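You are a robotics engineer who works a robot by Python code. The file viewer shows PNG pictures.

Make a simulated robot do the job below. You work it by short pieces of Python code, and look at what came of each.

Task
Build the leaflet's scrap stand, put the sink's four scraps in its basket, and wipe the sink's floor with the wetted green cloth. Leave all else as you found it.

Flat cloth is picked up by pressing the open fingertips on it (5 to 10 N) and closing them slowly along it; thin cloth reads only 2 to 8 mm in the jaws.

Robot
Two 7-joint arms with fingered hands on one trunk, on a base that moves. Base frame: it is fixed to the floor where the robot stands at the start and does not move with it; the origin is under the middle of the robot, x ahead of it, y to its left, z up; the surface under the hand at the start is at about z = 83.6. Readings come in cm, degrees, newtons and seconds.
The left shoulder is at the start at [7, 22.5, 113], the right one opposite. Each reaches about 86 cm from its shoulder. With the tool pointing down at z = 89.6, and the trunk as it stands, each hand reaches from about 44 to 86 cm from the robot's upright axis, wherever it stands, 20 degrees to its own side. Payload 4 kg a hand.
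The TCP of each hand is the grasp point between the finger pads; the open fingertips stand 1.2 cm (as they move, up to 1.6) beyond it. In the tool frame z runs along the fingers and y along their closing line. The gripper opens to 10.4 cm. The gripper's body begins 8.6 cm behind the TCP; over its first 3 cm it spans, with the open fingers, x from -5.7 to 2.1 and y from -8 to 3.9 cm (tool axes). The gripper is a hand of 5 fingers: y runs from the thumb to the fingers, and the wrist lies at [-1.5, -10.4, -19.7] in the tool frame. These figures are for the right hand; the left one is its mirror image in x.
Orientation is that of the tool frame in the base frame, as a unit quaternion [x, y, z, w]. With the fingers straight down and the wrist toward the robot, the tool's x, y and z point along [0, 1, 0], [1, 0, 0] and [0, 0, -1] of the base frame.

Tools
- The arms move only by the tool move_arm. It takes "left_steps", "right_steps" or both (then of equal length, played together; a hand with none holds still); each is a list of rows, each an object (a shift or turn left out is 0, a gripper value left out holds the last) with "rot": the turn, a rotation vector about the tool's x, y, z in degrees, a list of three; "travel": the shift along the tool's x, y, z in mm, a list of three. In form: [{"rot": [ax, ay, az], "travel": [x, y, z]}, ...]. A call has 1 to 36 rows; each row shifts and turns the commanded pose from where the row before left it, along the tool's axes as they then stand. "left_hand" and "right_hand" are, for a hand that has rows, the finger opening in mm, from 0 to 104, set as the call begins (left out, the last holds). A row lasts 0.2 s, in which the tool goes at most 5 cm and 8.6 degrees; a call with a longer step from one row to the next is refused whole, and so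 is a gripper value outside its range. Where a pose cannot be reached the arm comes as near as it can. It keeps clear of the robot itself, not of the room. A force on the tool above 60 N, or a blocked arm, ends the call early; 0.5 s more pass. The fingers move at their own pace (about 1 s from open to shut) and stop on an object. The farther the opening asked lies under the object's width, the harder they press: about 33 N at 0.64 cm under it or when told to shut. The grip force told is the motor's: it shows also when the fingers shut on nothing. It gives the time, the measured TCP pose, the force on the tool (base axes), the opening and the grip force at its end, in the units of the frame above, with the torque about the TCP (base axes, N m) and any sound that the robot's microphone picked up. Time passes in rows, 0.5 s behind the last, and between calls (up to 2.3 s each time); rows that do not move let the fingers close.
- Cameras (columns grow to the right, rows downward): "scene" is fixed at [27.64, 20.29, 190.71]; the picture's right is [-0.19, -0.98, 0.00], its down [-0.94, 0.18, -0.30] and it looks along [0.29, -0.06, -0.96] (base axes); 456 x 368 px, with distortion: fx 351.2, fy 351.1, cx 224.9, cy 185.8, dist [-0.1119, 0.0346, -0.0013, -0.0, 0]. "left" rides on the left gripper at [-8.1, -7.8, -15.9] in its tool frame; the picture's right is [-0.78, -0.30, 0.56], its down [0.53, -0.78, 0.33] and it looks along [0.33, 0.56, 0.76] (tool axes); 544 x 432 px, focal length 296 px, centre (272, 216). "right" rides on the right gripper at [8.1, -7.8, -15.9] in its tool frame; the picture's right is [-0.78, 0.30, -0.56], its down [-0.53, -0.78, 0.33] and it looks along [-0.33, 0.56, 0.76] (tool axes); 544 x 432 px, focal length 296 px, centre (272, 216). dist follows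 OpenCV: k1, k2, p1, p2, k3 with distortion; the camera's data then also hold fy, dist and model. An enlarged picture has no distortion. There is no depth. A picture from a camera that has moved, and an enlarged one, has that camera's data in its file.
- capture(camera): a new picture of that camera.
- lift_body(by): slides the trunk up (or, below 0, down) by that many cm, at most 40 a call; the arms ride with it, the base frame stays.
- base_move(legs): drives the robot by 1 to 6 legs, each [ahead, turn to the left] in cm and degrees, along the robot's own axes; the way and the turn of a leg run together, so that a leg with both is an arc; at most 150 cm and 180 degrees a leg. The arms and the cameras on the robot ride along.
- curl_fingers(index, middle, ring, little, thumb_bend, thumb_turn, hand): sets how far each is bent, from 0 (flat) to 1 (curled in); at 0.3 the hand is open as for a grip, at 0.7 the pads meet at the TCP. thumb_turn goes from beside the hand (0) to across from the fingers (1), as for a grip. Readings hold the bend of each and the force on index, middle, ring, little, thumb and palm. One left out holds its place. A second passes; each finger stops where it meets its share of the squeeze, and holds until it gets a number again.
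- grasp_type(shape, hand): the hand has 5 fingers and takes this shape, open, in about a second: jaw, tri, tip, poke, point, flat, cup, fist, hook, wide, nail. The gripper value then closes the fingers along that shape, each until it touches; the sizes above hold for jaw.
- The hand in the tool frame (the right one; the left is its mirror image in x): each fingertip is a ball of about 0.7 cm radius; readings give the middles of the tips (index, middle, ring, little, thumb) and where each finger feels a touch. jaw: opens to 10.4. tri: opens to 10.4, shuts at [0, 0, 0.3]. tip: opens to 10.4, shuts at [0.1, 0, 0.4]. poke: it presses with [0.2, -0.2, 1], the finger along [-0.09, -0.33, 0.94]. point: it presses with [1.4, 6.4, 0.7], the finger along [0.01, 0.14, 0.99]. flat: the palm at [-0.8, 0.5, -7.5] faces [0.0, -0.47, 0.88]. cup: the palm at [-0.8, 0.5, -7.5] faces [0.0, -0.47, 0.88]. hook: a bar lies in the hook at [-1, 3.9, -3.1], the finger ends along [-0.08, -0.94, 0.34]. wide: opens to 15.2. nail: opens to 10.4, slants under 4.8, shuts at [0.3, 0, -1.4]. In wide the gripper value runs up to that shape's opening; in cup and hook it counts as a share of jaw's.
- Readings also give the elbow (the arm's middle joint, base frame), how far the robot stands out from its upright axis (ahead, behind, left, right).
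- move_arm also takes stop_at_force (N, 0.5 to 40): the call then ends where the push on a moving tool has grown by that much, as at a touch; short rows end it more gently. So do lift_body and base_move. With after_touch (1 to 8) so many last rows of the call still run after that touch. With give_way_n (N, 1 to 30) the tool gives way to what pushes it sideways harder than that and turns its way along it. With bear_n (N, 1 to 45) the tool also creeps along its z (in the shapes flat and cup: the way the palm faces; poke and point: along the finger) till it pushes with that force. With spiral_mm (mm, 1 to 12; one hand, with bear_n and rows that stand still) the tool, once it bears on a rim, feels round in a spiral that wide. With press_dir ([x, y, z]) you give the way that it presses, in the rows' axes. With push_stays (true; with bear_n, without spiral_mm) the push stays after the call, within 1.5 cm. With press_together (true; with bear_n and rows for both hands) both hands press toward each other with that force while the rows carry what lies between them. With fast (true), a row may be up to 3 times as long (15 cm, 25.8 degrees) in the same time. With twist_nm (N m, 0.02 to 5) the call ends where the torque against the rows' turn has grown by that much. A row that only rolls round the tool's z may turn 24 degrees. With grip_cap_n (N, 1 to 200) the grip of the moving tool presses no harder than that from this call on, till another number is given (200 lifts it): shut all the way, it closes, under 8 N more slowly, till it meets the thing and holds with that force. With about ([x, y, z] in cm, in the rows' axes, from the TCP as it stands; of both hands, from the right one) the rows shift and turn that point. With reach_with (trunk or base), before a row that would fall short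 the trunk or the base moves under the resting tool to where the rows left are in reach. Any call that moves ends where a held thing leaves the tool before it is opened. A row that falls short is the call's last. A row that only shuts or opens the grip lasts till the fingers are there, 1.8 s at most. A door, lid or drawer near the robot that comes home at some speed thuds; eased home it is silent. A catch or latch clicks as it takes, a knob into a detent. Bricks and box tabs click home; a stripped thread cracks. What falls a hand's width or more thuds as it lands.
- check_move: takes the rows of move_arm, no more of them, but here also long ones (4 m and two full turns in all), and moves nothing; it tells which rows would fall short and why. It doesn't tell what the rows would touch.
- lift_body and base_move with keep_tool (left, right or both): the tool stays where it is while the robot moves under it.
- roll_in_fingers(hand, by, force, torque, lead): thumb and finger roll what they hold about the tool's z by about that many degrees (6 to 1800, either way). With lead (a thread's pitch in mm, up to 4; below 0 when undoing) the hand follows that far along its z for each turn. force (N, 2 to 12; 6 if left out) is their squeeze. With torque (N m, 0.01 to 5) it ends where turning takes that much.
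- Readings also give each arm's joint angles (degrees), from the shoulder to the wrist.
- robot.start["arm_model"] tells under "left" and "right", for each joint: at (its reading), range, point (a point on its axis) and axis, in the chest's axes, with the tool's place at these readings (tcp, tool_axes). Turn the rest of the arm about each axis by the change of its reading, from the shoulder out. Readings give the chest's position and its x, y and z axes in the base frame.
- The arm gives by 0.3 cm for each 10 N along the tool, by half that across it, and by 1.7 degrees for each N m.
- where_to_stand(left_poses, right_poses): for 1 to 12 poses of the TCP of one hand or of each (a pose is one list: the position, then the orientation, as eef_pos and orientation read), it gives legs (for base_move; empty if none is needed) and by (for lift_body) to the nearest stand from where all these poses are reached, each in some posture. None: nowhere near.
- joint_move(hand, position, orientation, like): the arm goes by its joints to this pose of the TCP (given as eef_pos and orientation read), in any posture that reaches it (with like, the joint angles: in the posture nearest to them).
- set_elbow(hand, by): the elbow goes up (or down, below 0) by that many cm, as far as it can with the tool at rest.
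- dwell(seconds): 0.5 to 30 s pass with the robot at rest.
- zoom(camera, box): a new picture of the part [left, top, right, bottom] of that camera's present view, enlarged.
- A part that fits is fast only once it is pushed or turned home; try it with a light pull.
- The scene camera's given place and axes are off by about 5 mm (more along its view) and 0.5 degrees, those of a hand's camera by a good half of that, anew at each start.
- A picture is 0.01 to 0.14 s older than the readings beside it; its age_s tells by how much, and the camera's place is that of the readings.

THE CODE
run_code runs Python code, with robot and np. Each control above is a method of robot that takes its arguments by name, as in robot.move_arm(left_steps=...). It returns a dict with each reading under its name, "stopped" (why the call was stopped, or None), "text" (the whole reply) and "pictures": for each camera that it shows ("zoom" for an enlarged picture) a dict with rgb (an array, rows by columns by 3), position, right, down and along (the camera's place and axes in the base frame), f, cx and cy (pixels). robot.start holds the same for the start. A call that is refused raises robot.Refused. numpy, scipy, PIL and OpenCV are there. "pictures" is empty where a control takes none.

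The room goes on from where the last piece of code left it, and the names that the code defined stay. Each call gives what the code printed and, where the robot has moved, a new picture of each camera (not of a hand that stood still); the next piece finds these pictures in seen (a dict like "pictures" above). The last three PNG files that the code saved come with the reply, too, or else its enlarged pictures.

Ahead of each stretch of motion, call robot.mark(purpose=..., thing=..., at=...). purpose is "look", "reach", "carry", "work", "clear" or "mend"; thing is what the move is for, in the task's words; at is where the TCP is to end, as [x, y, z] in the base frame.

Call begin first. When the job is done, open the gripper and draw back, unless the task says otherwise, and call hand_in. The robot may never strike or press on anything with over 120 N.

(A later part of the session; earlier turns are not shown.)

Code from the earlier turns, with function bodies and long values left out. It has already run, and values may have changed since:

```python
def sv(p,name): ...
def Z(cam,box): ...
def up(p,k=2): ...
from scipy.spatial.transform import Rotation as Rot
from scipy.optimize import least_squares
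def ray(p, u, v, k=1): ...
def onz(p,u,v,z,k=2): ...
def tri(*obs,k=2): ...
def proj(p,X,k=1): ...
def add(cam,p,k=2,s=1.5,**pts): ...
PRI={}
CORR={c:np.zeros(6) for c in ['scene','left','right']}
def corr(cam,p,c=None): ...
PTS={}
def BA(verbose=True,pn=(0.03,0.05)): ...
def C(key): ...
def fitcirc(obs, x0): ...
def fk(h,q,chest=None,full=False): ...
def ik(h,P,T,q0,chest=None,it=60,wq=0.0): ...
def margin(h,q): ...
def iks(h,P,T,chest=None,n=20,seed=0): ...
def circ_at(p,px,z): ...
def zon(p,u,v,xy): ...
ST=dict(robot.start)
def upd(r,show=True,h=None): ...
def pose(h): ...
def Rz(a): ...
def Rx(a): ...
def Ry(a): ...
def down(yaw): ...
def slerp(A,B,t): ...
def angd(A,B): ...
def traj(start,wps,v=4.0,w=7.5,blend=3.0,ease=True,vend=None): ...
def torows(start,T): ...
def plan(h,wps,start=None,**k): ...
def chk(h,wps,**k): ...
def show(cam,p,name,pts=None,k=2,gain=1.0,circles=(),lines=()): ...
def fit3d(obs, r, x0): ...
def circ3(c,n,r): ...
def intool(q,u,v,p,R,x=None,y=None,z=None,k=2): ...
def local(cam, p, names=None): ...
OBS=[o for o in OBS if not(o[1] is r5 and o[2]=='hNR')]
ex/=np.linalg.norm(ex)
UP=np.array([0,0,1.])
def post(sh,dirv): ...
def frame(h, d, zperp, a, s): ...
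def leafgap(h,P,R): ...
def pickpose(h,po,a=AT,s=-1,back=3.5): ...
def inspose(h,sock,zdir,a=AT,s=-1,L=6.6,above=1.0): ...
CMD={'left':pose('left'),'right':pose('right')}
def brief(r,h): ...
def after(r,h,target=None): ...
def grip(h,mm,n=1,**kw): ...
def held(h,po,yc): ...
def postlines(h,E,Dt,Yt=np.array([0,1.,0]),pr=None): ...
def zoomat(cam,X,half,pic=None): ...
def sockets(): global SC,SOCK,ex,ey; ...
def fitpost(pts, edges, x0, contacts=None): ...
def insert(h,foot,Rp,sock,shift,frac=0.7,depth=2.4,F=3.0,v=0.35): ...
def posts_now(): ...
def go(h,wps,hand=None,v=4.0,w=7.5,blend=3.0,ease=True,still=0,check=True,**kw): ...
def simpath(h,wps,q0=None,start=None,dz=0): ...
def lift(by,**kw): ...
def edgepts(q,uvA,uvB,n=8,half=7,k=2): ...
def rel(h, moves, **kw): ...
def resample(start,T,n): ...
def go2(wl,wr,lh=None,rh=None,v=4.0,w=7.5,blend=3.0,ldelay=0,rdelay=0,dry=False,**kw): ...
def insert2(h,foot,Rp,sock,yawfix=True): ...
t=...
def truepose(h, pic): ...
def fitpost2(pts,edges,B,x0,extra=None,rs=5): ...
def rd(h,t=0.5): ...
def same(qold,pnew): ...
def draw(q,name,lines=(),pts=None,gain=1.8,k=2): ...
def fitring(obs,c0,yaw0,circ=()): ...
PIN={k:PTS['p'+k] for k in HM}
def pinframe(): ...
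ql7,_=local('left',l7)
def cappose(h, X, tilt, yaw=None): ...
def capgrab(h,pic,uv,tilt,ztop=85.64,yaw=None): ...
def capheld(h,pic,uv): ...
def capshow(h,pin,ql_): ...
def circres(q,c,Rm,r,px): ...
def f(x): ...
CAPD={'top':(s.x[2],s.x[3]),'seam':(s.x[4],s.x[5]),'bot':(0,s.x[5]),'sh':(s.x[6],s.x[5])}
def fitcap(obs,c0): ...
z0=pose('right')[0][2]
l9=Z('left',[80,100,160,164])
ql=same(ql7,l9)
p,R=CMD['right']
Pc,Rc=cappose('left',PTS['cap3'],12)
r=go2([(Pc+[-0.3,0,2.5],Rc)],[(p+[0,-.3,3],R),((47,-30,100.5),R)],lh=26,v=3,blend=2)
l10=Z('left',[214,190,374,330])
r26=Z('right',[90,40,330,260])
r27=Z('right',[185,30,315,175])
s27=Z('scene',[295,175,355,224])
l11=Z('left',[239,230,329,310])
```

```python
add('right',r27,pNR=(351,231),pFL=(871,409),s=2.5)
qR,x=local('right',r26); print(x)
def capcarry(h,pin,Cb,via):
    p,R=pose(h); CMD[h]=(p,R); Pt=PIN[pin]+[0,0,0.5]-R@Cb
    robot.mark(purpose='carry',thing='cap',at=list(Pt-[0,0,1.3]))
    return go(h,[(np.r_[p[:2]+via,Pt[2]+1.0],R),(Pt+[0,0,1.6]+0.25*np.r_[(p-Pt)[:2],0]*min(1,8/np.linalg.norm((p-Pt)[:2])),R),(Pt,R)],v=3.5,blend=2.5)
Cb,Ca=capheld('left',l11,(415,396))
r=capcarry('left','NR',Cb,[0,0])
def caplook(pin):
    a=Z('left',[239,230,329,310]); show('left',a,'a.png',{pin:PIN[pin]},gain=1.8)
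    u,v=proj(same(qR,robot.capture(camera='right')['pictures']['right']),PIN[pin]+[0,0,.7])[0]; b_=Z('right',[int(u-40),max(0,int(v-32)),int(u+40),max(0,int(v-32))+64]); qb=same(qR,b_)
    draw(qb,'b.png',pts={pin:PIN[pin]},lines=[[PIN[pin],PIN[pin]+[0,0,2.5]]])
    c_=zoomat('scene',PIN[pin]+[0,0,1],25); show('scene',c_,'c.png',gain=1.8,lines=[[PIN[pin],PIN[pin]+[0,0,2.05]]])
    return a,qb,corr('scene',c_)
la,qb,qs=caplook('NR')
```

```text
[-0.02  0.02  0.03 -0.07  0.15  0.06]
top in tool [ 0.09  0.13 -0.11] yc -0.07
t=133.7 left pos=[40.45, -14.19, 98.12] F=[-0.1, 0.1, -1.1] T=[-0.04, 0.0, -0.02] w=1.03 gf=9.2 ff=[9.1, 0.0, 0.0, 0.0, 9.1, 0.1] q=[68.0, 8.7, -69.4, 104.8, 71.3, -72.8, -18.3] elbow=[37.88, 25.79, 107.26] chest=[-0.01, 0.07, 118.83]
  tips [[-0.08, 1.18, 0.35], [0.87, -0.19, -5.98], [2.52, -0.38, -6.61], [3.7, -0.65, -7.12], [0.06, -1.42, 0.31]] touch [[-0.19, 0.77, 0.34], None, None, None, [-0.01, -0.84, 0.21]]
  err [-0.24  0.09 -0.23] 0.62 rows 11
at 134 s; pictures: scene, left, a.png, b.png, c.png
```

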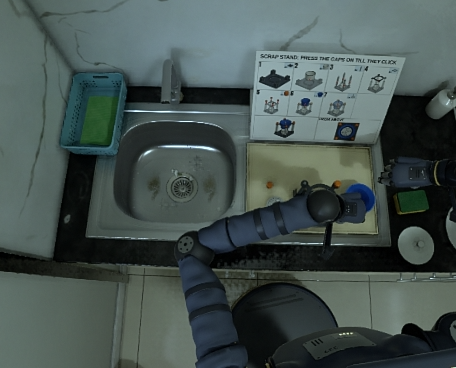

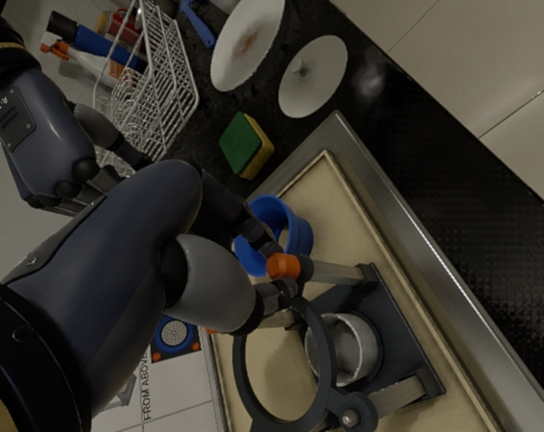

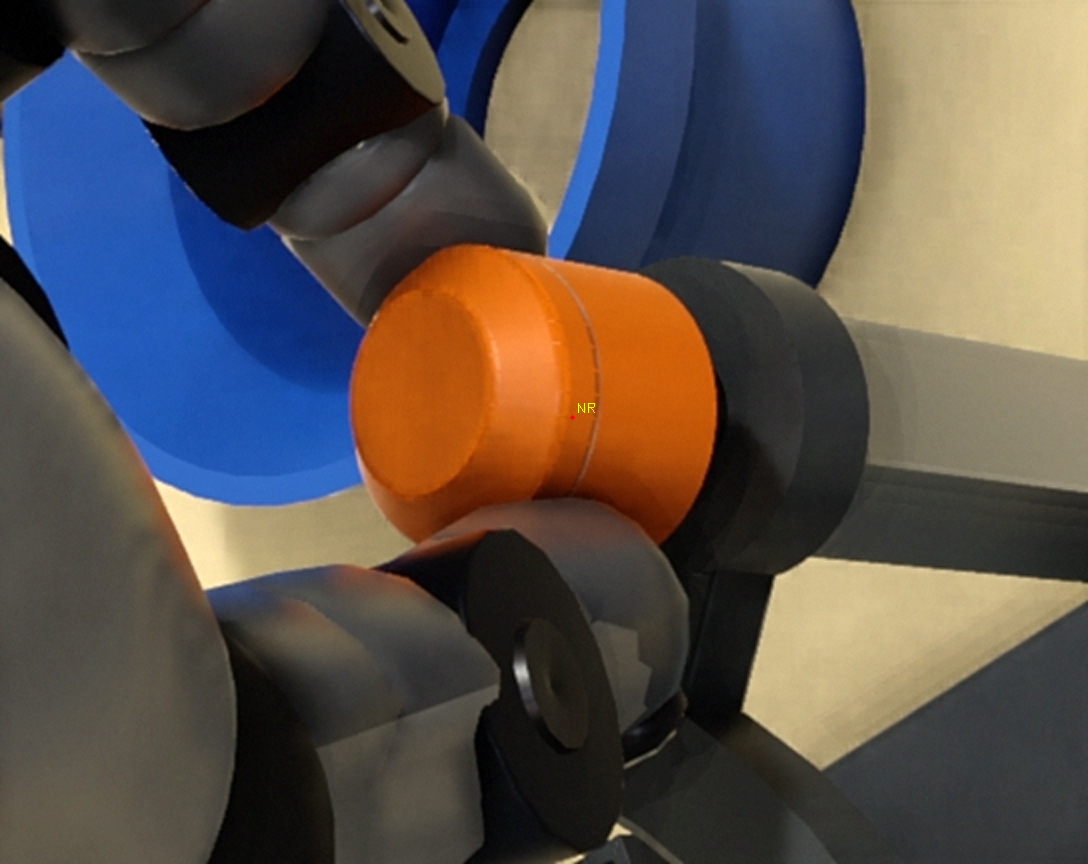

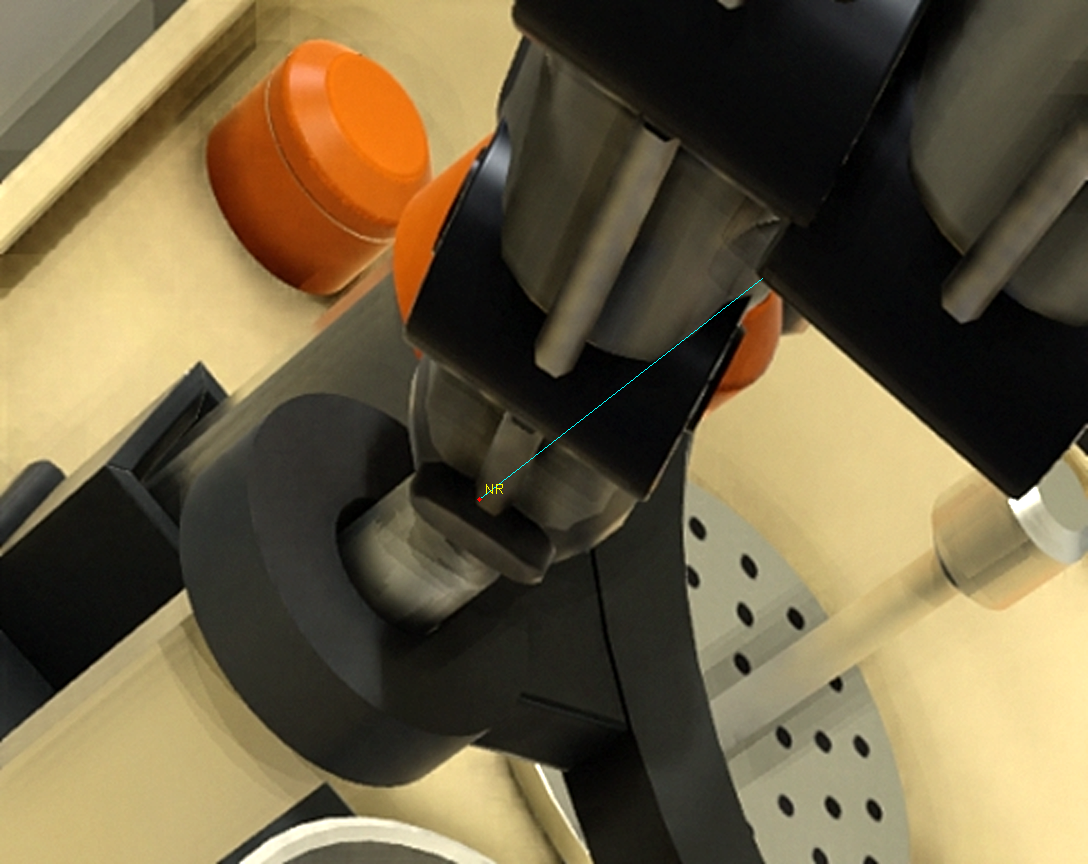

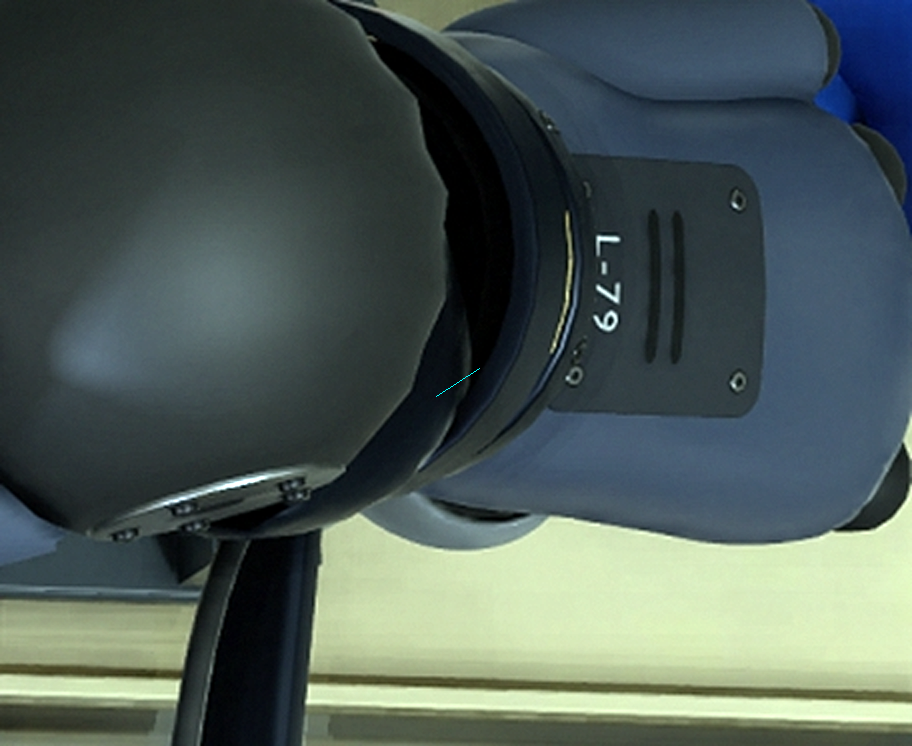

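```python
l12=Z('left',[270,240,470,432]); show('left',l12,'a.png',PTS,gain=1.8)
```

```text
at 134 s; pictures: a.png
```

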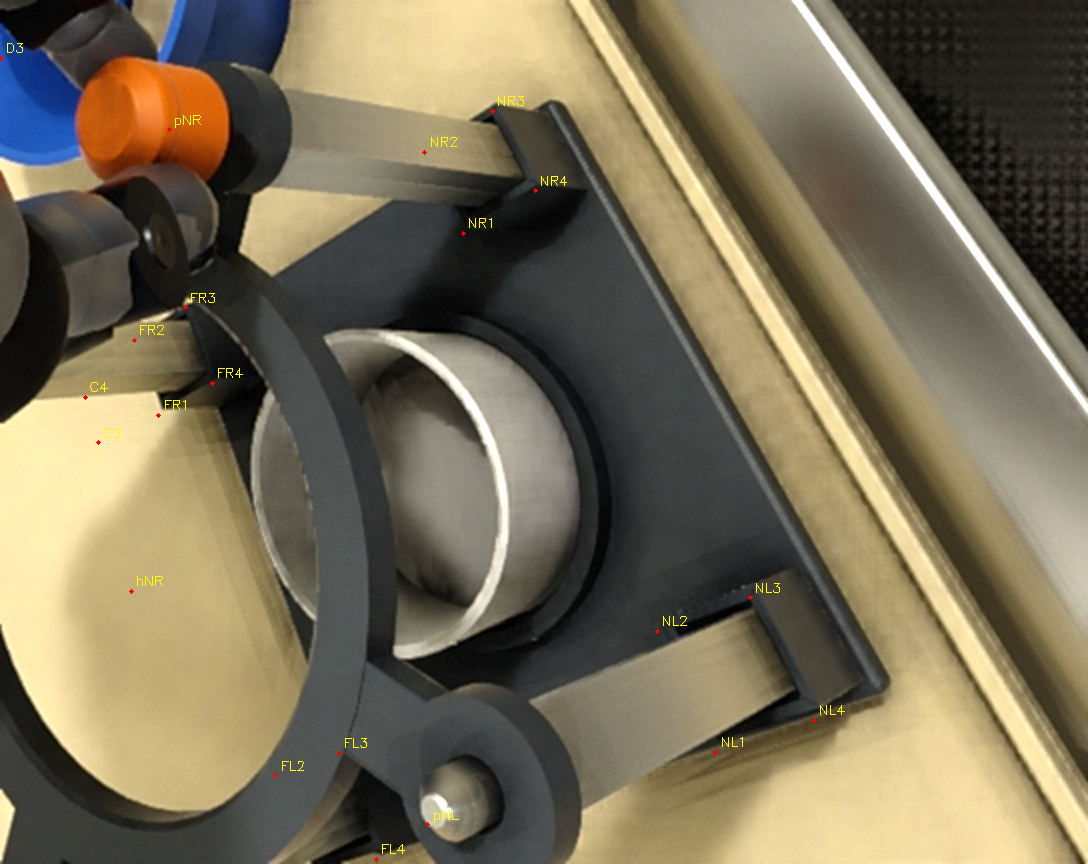

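```python
add('left',l12,NL4=(818,705),NL3=(753,586),NR3=(497,104),NR4=(539,180),pNL=(433,810),s=2.5)
def fitcap2(h,pic,own,lug,pin,other=None,zprior=None):
    ob=[o for o in OBS if o[0]==h and np.allclose(o[1]['position'],pic['position']) and o[2] not in PRI]
    def f(x):
        Rm=Rot.from_rotvec(np.radians([x[3],x[4],0])).as_matrix(); r=[]; c_=CORR[h]+x[5:11]; q=corr(h,pic,c_)
        for o in ob: r+=list((proj(corr(h,o[1],c_),PTS[o[2]],2)[0]-[o[3],o[4]])/o[6])
        for k,px in own.items(): r+=[e/2 for e in circres(q,x[:3]+CAPD[k][0]*Rm[:,2],Rm,CAPD[k][1],px)]
        for z,px in lug: r+=[e/3 for e in circres(q,np.r_[PIN[pin][:2]+x[11:13],z+x[13]],np.eye(3),1.06,px)]
        if other:
            for k,px in other[1].items(): r+=[e/4 for e in circres(other[0],x[:3]+CAPD[k][0]*Rm[:,2],Rm,CAPD[k][1],px)]
        if zprior is not None: # cap bottom in the camera's frame, from the pick
            r.append(((x[:3]-q['position'])@q['along']-zprior)/0.12)
        return r+list(x[3:5]/5)+list(x[5:11]/np.array([.08]*3+[.2]*3))+list(x[11:14]/np.array([.04,.04,.06]))
    s=least_squares(f,np.r_[PIN[pin]+[0,0,.5],.1,.1,np.zeros(9)],jac='3-point'); sdv=np.sqrt(np.diag(np.linalg.inv(s.jac.T@s.jac)))
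    print('offset to pin',PIN[pin]-s.x[:3],'tilt',s.x[3:5],'sd',sdv[:5],'cam',s.x[5:11],'lug',s.x[11:],'\nres',np.round(s.fun,1)); return s.x[:3],Rot.from_rotvec(np.radians([s.x[3],s.x[4],0])).as_matrix()
def capdepth(h,pic,Cb):
    p,R=pose(h); q=corr(h,pic); return (p+R@Cb-q['position'])@q['along']
cb,Rm=fitcap2('left',la,{'top':[(350,400),(425,289),(491,390),(410,495)],'seam':[(599,385),(575,295),(585,470)],'bot':[(717,410),(690,320),(690,510)]},[(95.65,[(800,410),(770,320),(775,520)]),(94.95,[(869,420),(830,305),(830,535)])],'NR',
   other=(qb,{'bot':[(394,265),(402,310),(402,215)],'sh':[(750,385),(775,355)]}),zprior=capdepth('left',la,Cb))
```

```text
offset to pin [ 0.35 -0.6  -0.57] tilt [3.65 0.35] sd [0.02 0.03 0.02 0.92 0.7 ] cam [-0.06  0.01 -0.12 -0.22 -0.12  0.12] lug [ 0.03  0.05 -0.03] 
res [-0.3  0.7  0.3 -0.1 -0.2 -0.3  0.1  1.   0.5 -0.4 -1.4  0.5  1.7  1.  -0.4 -0.2 -1.5 -1.  -0.  -0.2  0.1  2.3 -1.3 -0.7 -1.3  0.6  0.3  0.7  0.
 -0.1  0.3 -3.6  0.7  0.1 -0.8  0.1 -1.5 -1.1 -0.6  0.6  0.6  1.2 -0.5]
at 134 s; pictures: none, as the robot has not moved
```

```python
def capalign(h,cb,Rm,pin,above=0.25,frac=0.85):
    p,R=CMD[h]; dR=slerp(np.eye(3),Rm.T,frac)
    robot.mark(purpose='work',thing='cap',at=list(PIN[pin]-[0,0,.8]+dR@(p-cb)))
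    return go(h,[(PIN[pin]+[0,0,above]+dR@(p-cb),dR@R)],v=0.4,w=1.5,ease=False)
r=capalign('left',cb,Rm,'NR')
def caplook(pin):
    a=Z('left',[239,230,329,310]); show('left',a,'a.png',{pin:PIN[pin]},gain=1.8)
    u,v=proj(same(qR,robot.capture(camera='right')['pictures']['right']),PIN[pin]+[0,0,.7])[0]; b_=Z('right',[int(u-40),max(0,int(v-32)),int(u+40),max(0,int(v-32))+64]); qb=same(qR,b_)
    draw(qb,'b.png',pts={pin:PIN[pin]},lines=[circ3(PIN[pin]+[0,0,.25+hh],UP,rr) for hh,rr in (CAPD['bot'],CAPD['sh'])])
    return a,qb
la,qb=caplook('NR')
```

```text
t=134.5 left pos=[40.81, -14.79, 97.9] F=[0.4, 1.2, 0.5] T=[0.0, -0.02, 0.01] w=1.03 gf=9.4 ff=[9.2, 0.1, 0.0, 0.0, 9.1, 0.0] q=[66.0, 9.5, -68.8, 104.8, 70.6, -69.4, -20.5] elbow=[37.37, 26.01, 106.06] chest=[-0.03, 0.08, 118.83]
  tips [[-0.08, 1.18, 0.35], [0.87, -0.19, -5.98], [2.52, -0.38, -6.61], [3.7, -0.65, -7.12], [0.06, -1.42, 0.31]] touch [[-0.2, 0.74, 0.43], None, None, None, [0.02, -0.84, 0.21]]
  err [-0.14 -0.   -0.07] 0.52 rows 3
at 135 s; pictures: scene, left, a.png, b.png
```

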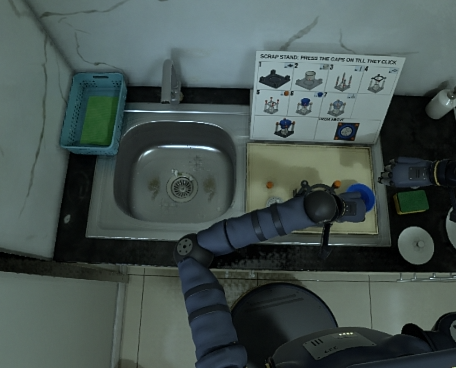

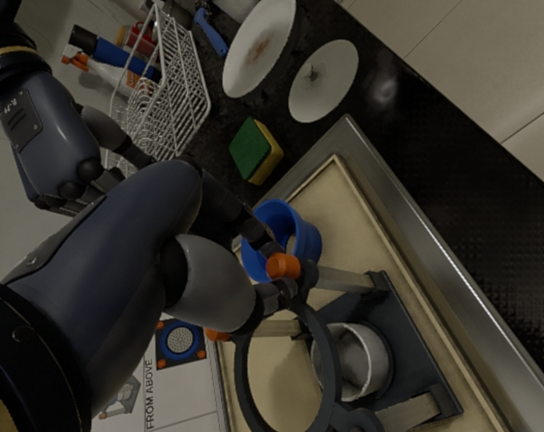

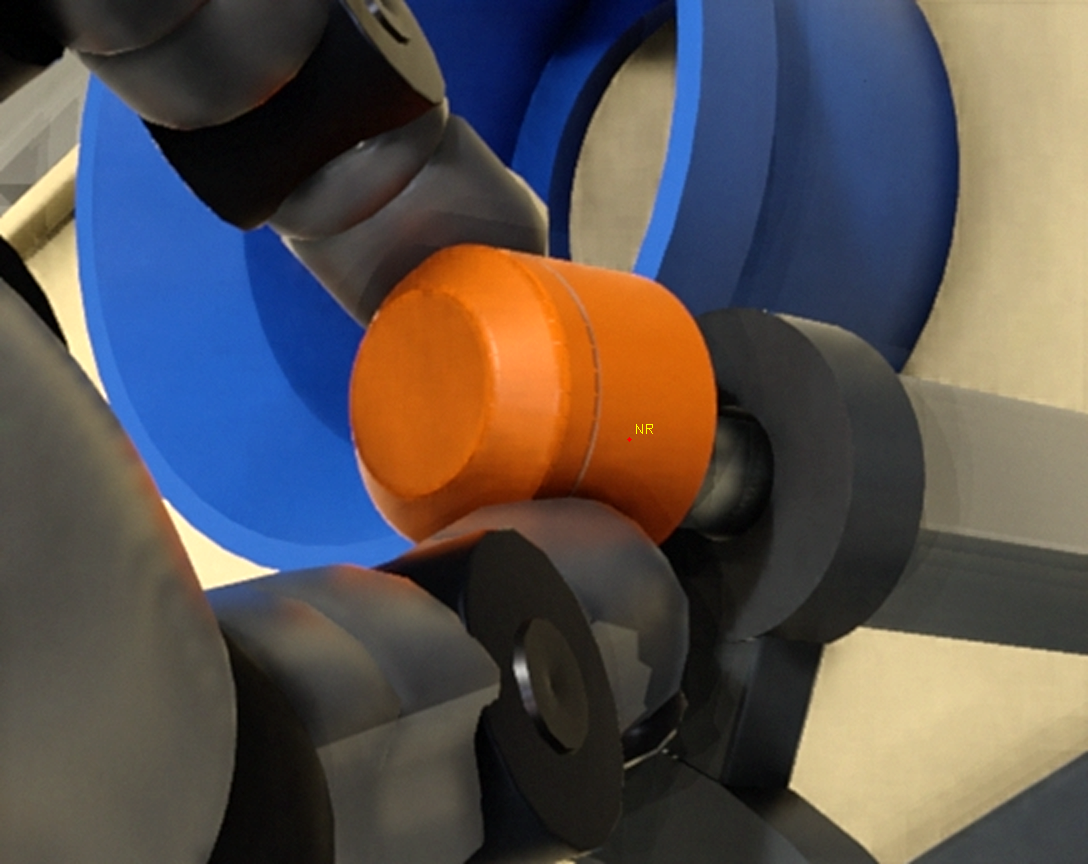

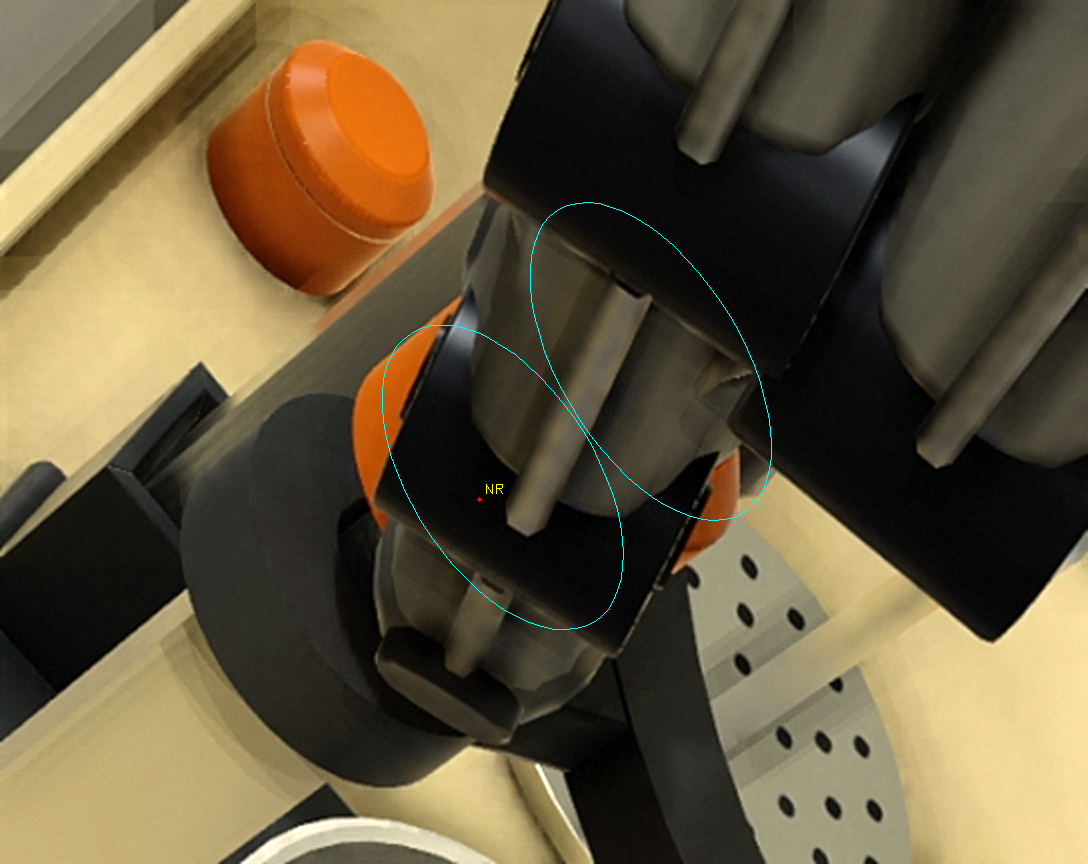

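```python
own={'top':[(350,400),(425,289),(491,390),(410,495)],'seam':[(599,385),(575,295),(585,470)],'bot':[(717,410),(690,320),(690,510)]}
l12=Z('left',[270,240,470,432]); show('left',l12,'a.png',PTS,gain=1.8)
cb,Rm=fitcap2('left',la,own,[(95.65,[(851,480),(820,365),(810,590)]),(94.95,[(925,480),(890,365),(890,590)])],'NR',
   other=(qb,{'bot':[(353,425),(362,480),(366,378)],'sh':[(738,495),(715,542)]}),zprior=capdepth('left',la,Cb))
```

```text
offset to pin [ 0.04  0.19 -0.1 ] tilt [0.05 0.23] sd [0.02 0.04 0.03 0.93 0.7 ] cam [ 0.01 -0.08 -0.08  0.12 -0.    0.01] lug [-0.    0.02 -0.02] 
res [-0.7  0.9  1.5  1.2 -0.2  0.  -1.4 -0.7  0.2  0.2 -0.6  1.7  0.1 -0.8 -0.8  0.4  0.2  0.6  0.   0.8  0.2 -2.3  0.   0.   0.1 -0.9 -1.   0.6 -0.
  0.1 -0.   0.4 -0.4]
at 135 s; pictures: a.png
```

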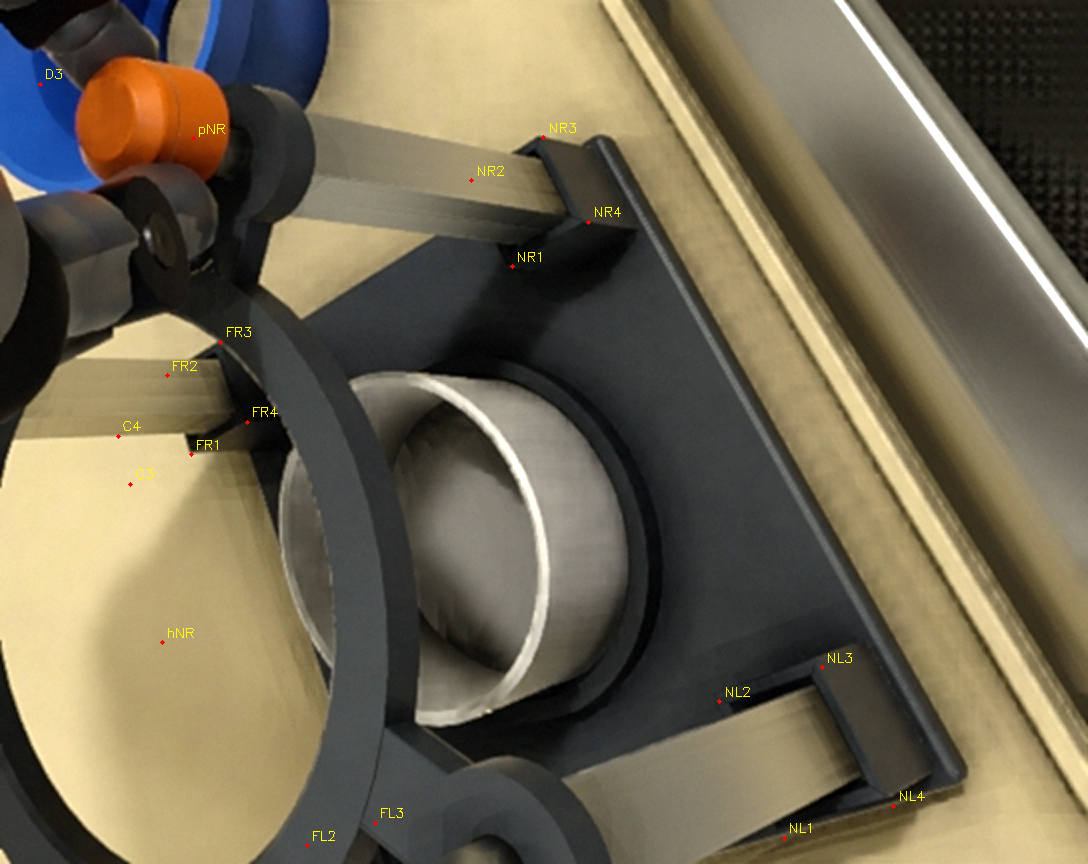

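```python
def cappress(h,cb,pin):
    d=PIN[pin]-cb; dz=-d[2]; d[2]=0; z0=pose(h)[0][2]
    n=int(np.ceil((dz+0.6)/0.2)); r=rel(h,[d]+[[0,0,-(dz+0.6)/n]]*n,stop_at_force=4); on=z0-pose(h)[0][2]-dz; print('on the pin by',on)
    if r['stopped'] and on<0.35: return False
    r=rel(h,[[0,0,-.13]]*7,stop_at_force=13); print('on the pin by',z0-pose(h)[0][2]-dz,r.get('heard')); return r
r=cappress('left',cb,'NR')
la,qb=caplook('NR')
```

```text
t=135.9 left pos=[40.88, -14.51, 97.09] F=[0.1, 0.4, 0.7] T=[0.01, 0.0, 0.0] w=1.01 gf=9.1 ff=[9.1, 0.1, 0.0, 0.0, 9.0, 0.1] q=[65.1, 10.0, -69.3, 105.0, 70.0, -68.8, -21.0] elbow=[37.33, 26.24, 105.78] chest=[-0.02, 0.09, 118.83]
  tips [[-0.08, 1.18, 0.35], [0.87, -0.19, -5.98], [2.52, -0.38, -6.61], [3.7, -0.65, -7.12], [-0.26, -1.41, 0.34]] touch [[-0.18, 0.79, 0.27], None, None, None, [-0.12, -0.89, 0.24]]
on the pin by 0.7099306170826623
t=137.6 left pos=[40.82, -14.53, 96.63] F=[0.8, 0.3, 13.1] T=[0.07, -0.04, 0.07] w=1.01 gf=19.7 ff=[19.9, 0.0, 0.0, 0.0, 25.6, 0.0] q=[64.6, 10.3, -69.6, 105.3, 69.3, -68.3, -20.9] elbow=[36.91, 26.51, 105.4] chest=[-0.04, -0.03, 119.03]
  tips [[-0.21, 1.21, 0.34], [0.87, -0.19, -5.98], [2.52, -0.38, -6.61], [3.7, -0.65, -7.12], [-0.01, -1.33, 0.21]] touch [[-0.18, 0.76, 0.43], None, None, None, [0.13, -0.96, 0.38]]
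  >> heard: snap
on the pin by 1.1699306170826702 snap
at 138 s; pictures: scene, left, a.png, b.png
```

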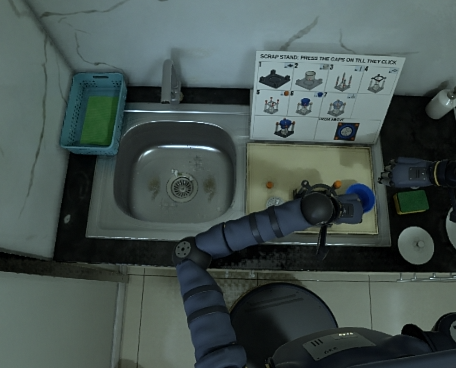

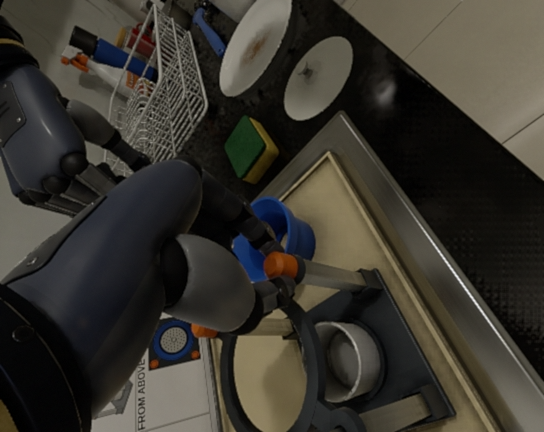

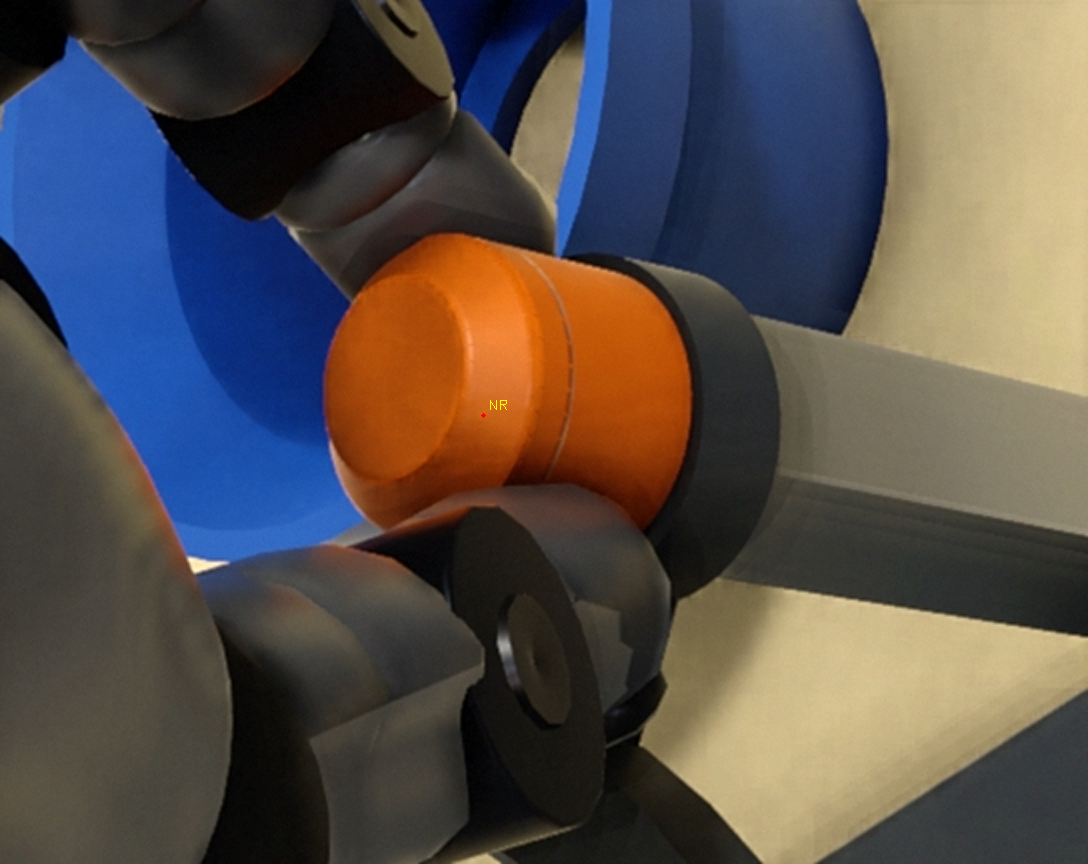

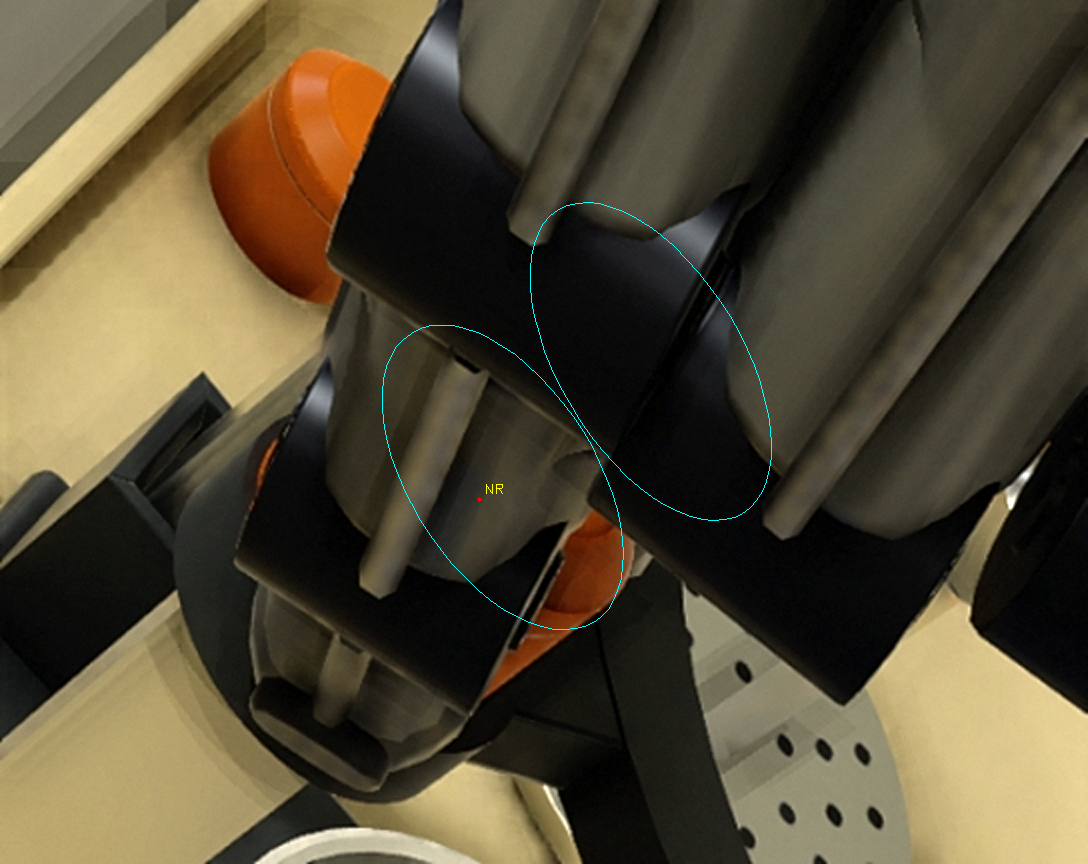

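```python
def caprelease(h,mm=27):
    robot.mark(purpose='clear',thing='cap',at=list(pose(h)[0]+[0,0,3]))
    r=robot.move_arm(**{h+'_steps':[{'travel':[float(x) for x in pose(h)[1].T@np.array([0,0,m])*10]} for m in (.3,.25)]}); upd(r,False)
    r=grip(h,mm); CMD[h]=pose(h)
caprelease('left')
p,R=CMD['left']; Pc,Rc=cappose('left',PTS['cap4'],12)
robot.mark(purpose='reach',thing='cap',at=list(Pc))
r=go('left',[(p+[0,0,3.5],R),(np.r_[Pc[:2]+[-0.5,2.0],100],Rc),(Pc+[-0.3,0.8,6],Rc),(Pc+[-0.3,0,2.5],Rc)],v=3.8,blend=2.5)
l10=Z('left',[234,215,354,325]); show('left',l10,'a.png',PTS,gain=1.6)
```

```text
t=140.6 left pos=[40.85, -14.42, 96.78] F=[-0.58, -0.16, 0.74] T=[0.01, 0.03, 0.0] w=2.82 gf=0.0 ff=[0.0, 0.1, 0.0, 0.0, 1.5, 0.0] q=[64.8, 10.2, -69.5, 105.2, 69.8, -68.6, -21.1] elbow=[36.98, 26.57, 105.61] chest=[-0.13, -0.09, 118.96]
  tips [[-0.06, 2.05, 0.37], [0.76, -0.4, -4.7], [2.52, -0.74, -5.61], [3.74, -0.84, -6.17], [0.0, -2.17, 0.34]] touch [None, None, None, None, [0.64, -2.4, 1.15]]
t=143.6 left pos=[43.3, 1.72, 87.72] F=[-0.2, 0.5, 0.1] T=[-0.02, -0.03, -0.01] w=2.84 gf=0.0 ff=[0.0, 0.0, 0.1, 0.0, 0.0, 0.1] q=[52.0, 35.3, -65.6, 112.1, 75.7, -64.7, -41.4] elbow=[29.61, 39.88, 102.42] chest=[-0.11, -0.06, 118.92]
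  err [ 0.21 -0.14 -0.18] 0.35 rows 10
at 144 s; pictures: scene, left, a.png
```

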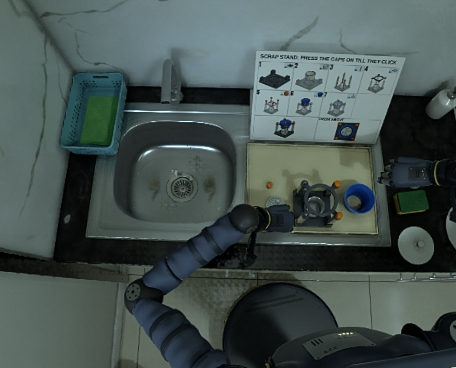

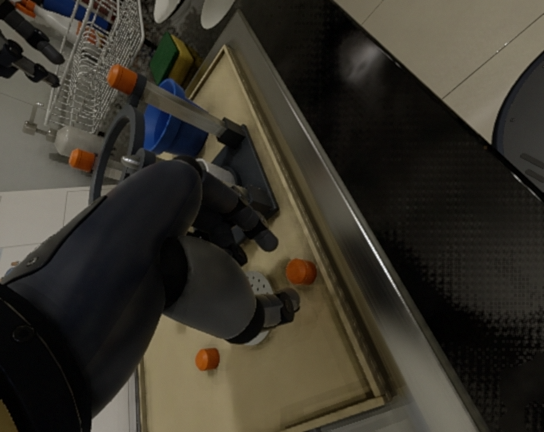

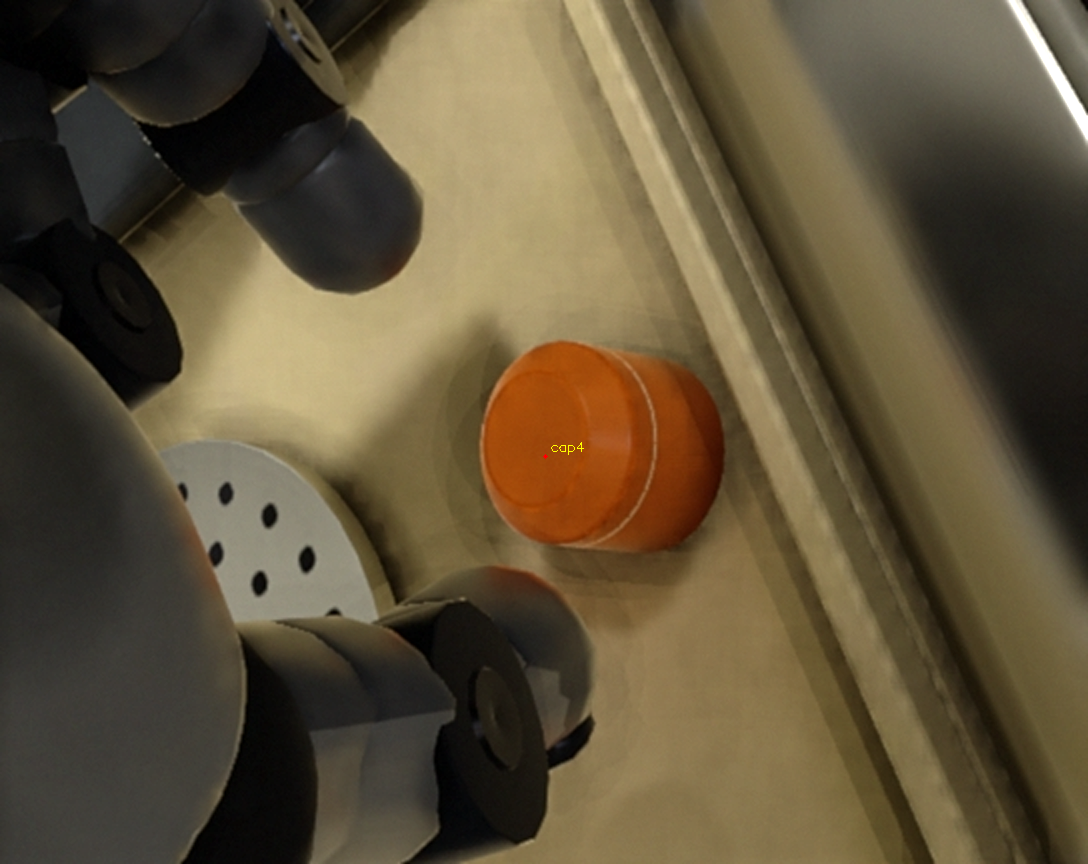

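```python
def capgrab(h,pic,uv,tilt,ztop=85.64,yaw=None):
    q=corr(h,pic); X=onz(q,uv[0],uv[1],ztop); print('cap at',X); CMD[h]=pose(h)
    Pc,Rc=cappose(h,X,tilt,yaw)
    r=go(h,[(Pc+[0,0,1.3],Rc),(Pc+[0,0,.02],Rc)],v=0.7,blend=.4,stop_at_force=2.5)
    r=grip(h,0,n=4,grip_cap_n=20); return X
X=capgrab('left',l10,(536,438),12)
assert ST['left_finger forces'][4]>4
p,R=pose('left'); t=ST['left_touch']; Cb=R.T@(np.r_[p[:2],84.1]-p)+np.array([0,0,0]); 
Cb=R.T@(np.r_[(p+R@np.array([(t[0][0]+t[4][0])/2,(t[0][1]+t[4][1])/2,0.3]))[:2],84.1]-p); print(Cb)
r=capcarry('left','NL',Cb,[0,0.8])
la,qb=caplook('NL')
```

```text
cap at [43.45  1.63 85.64]
t=145.1 left pos=[43.0, 1.74, 85.55] F=[-0.3, 0.0, 0.4] T=[-0.02, 0.05, 0.02] w=2.84 gf=0.1 ff=[0.0, 0.0, 0.0, 0.0, 0.0, 0.1] q=[50.1, 35.2, -66.8, 111.0, 73.7, -63.1, -42.6] elbow=[28.94, 40.26, 101.51] chest=[-0.1, -0.07, 118.91]
  err [-0.38  0.1   0.15] 0.35 rows 5
t=147.0 left pos=[43.01, 1.75, 85.58] F=[0.1, -0.06, 0.21] T=[0.0, 0.03, -0.01] w=0.0 gf=0.1 ff=[0.0, 0.0, 0.0, 0.1, 0.1, 0.1] q=[50.1, 35.2, -66.8, 111.0, 73.7, -63.1, -42.6] elbow=[28.94, 40.26, 101.51] chest=[-0.1, -0.06, 118.91]
  >> stopped in row 3 (left hand): the held thing left the tool; the commanded pose is now the measured one
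Traceback (most recent call last):
  File "code95", line 7, in <module>
    assert ST['left_finger forces'][4]>4
           ^^^^^^^^^^^^^^^^^^^^^^^^^^^^^
AssertionError
at 147 s; pictures: scene, left
```

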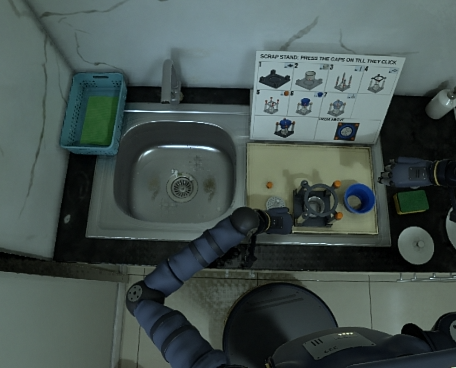

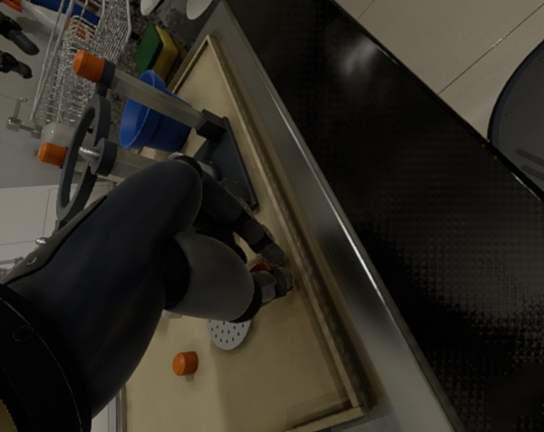

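```python
l13=Z('left',[220,225,320,305]); show('left',l13,'a.png',gain=2.2)
s28=Z('scene',[250,190,310,239]); show('scene',s28,'b.png',gain=1.8)
u,v=proj(same(qR,robot.capture(camera='right')['pictures']['right']),[44.5,1.5,85])[0]; b_=Z('right',[int(u-40),max(0,int(v-32)),int(u+40),max(0,int(v-32))+64]); qb=same(qR,b_); draw(qb,'c.png',pts={'cap4':PTS['cap4']})
print(ST['left_fingertips'])
```

```text
[[-0.06, 0.93, 0.47], [0.83, -0.37, -4.72], [2.52, -0.74, -5.61], [3.74, -0.84, -6.17], [0.01, -0.68, 0.26]]
at 147 s; pictures: a.png, b.png, c.png
```

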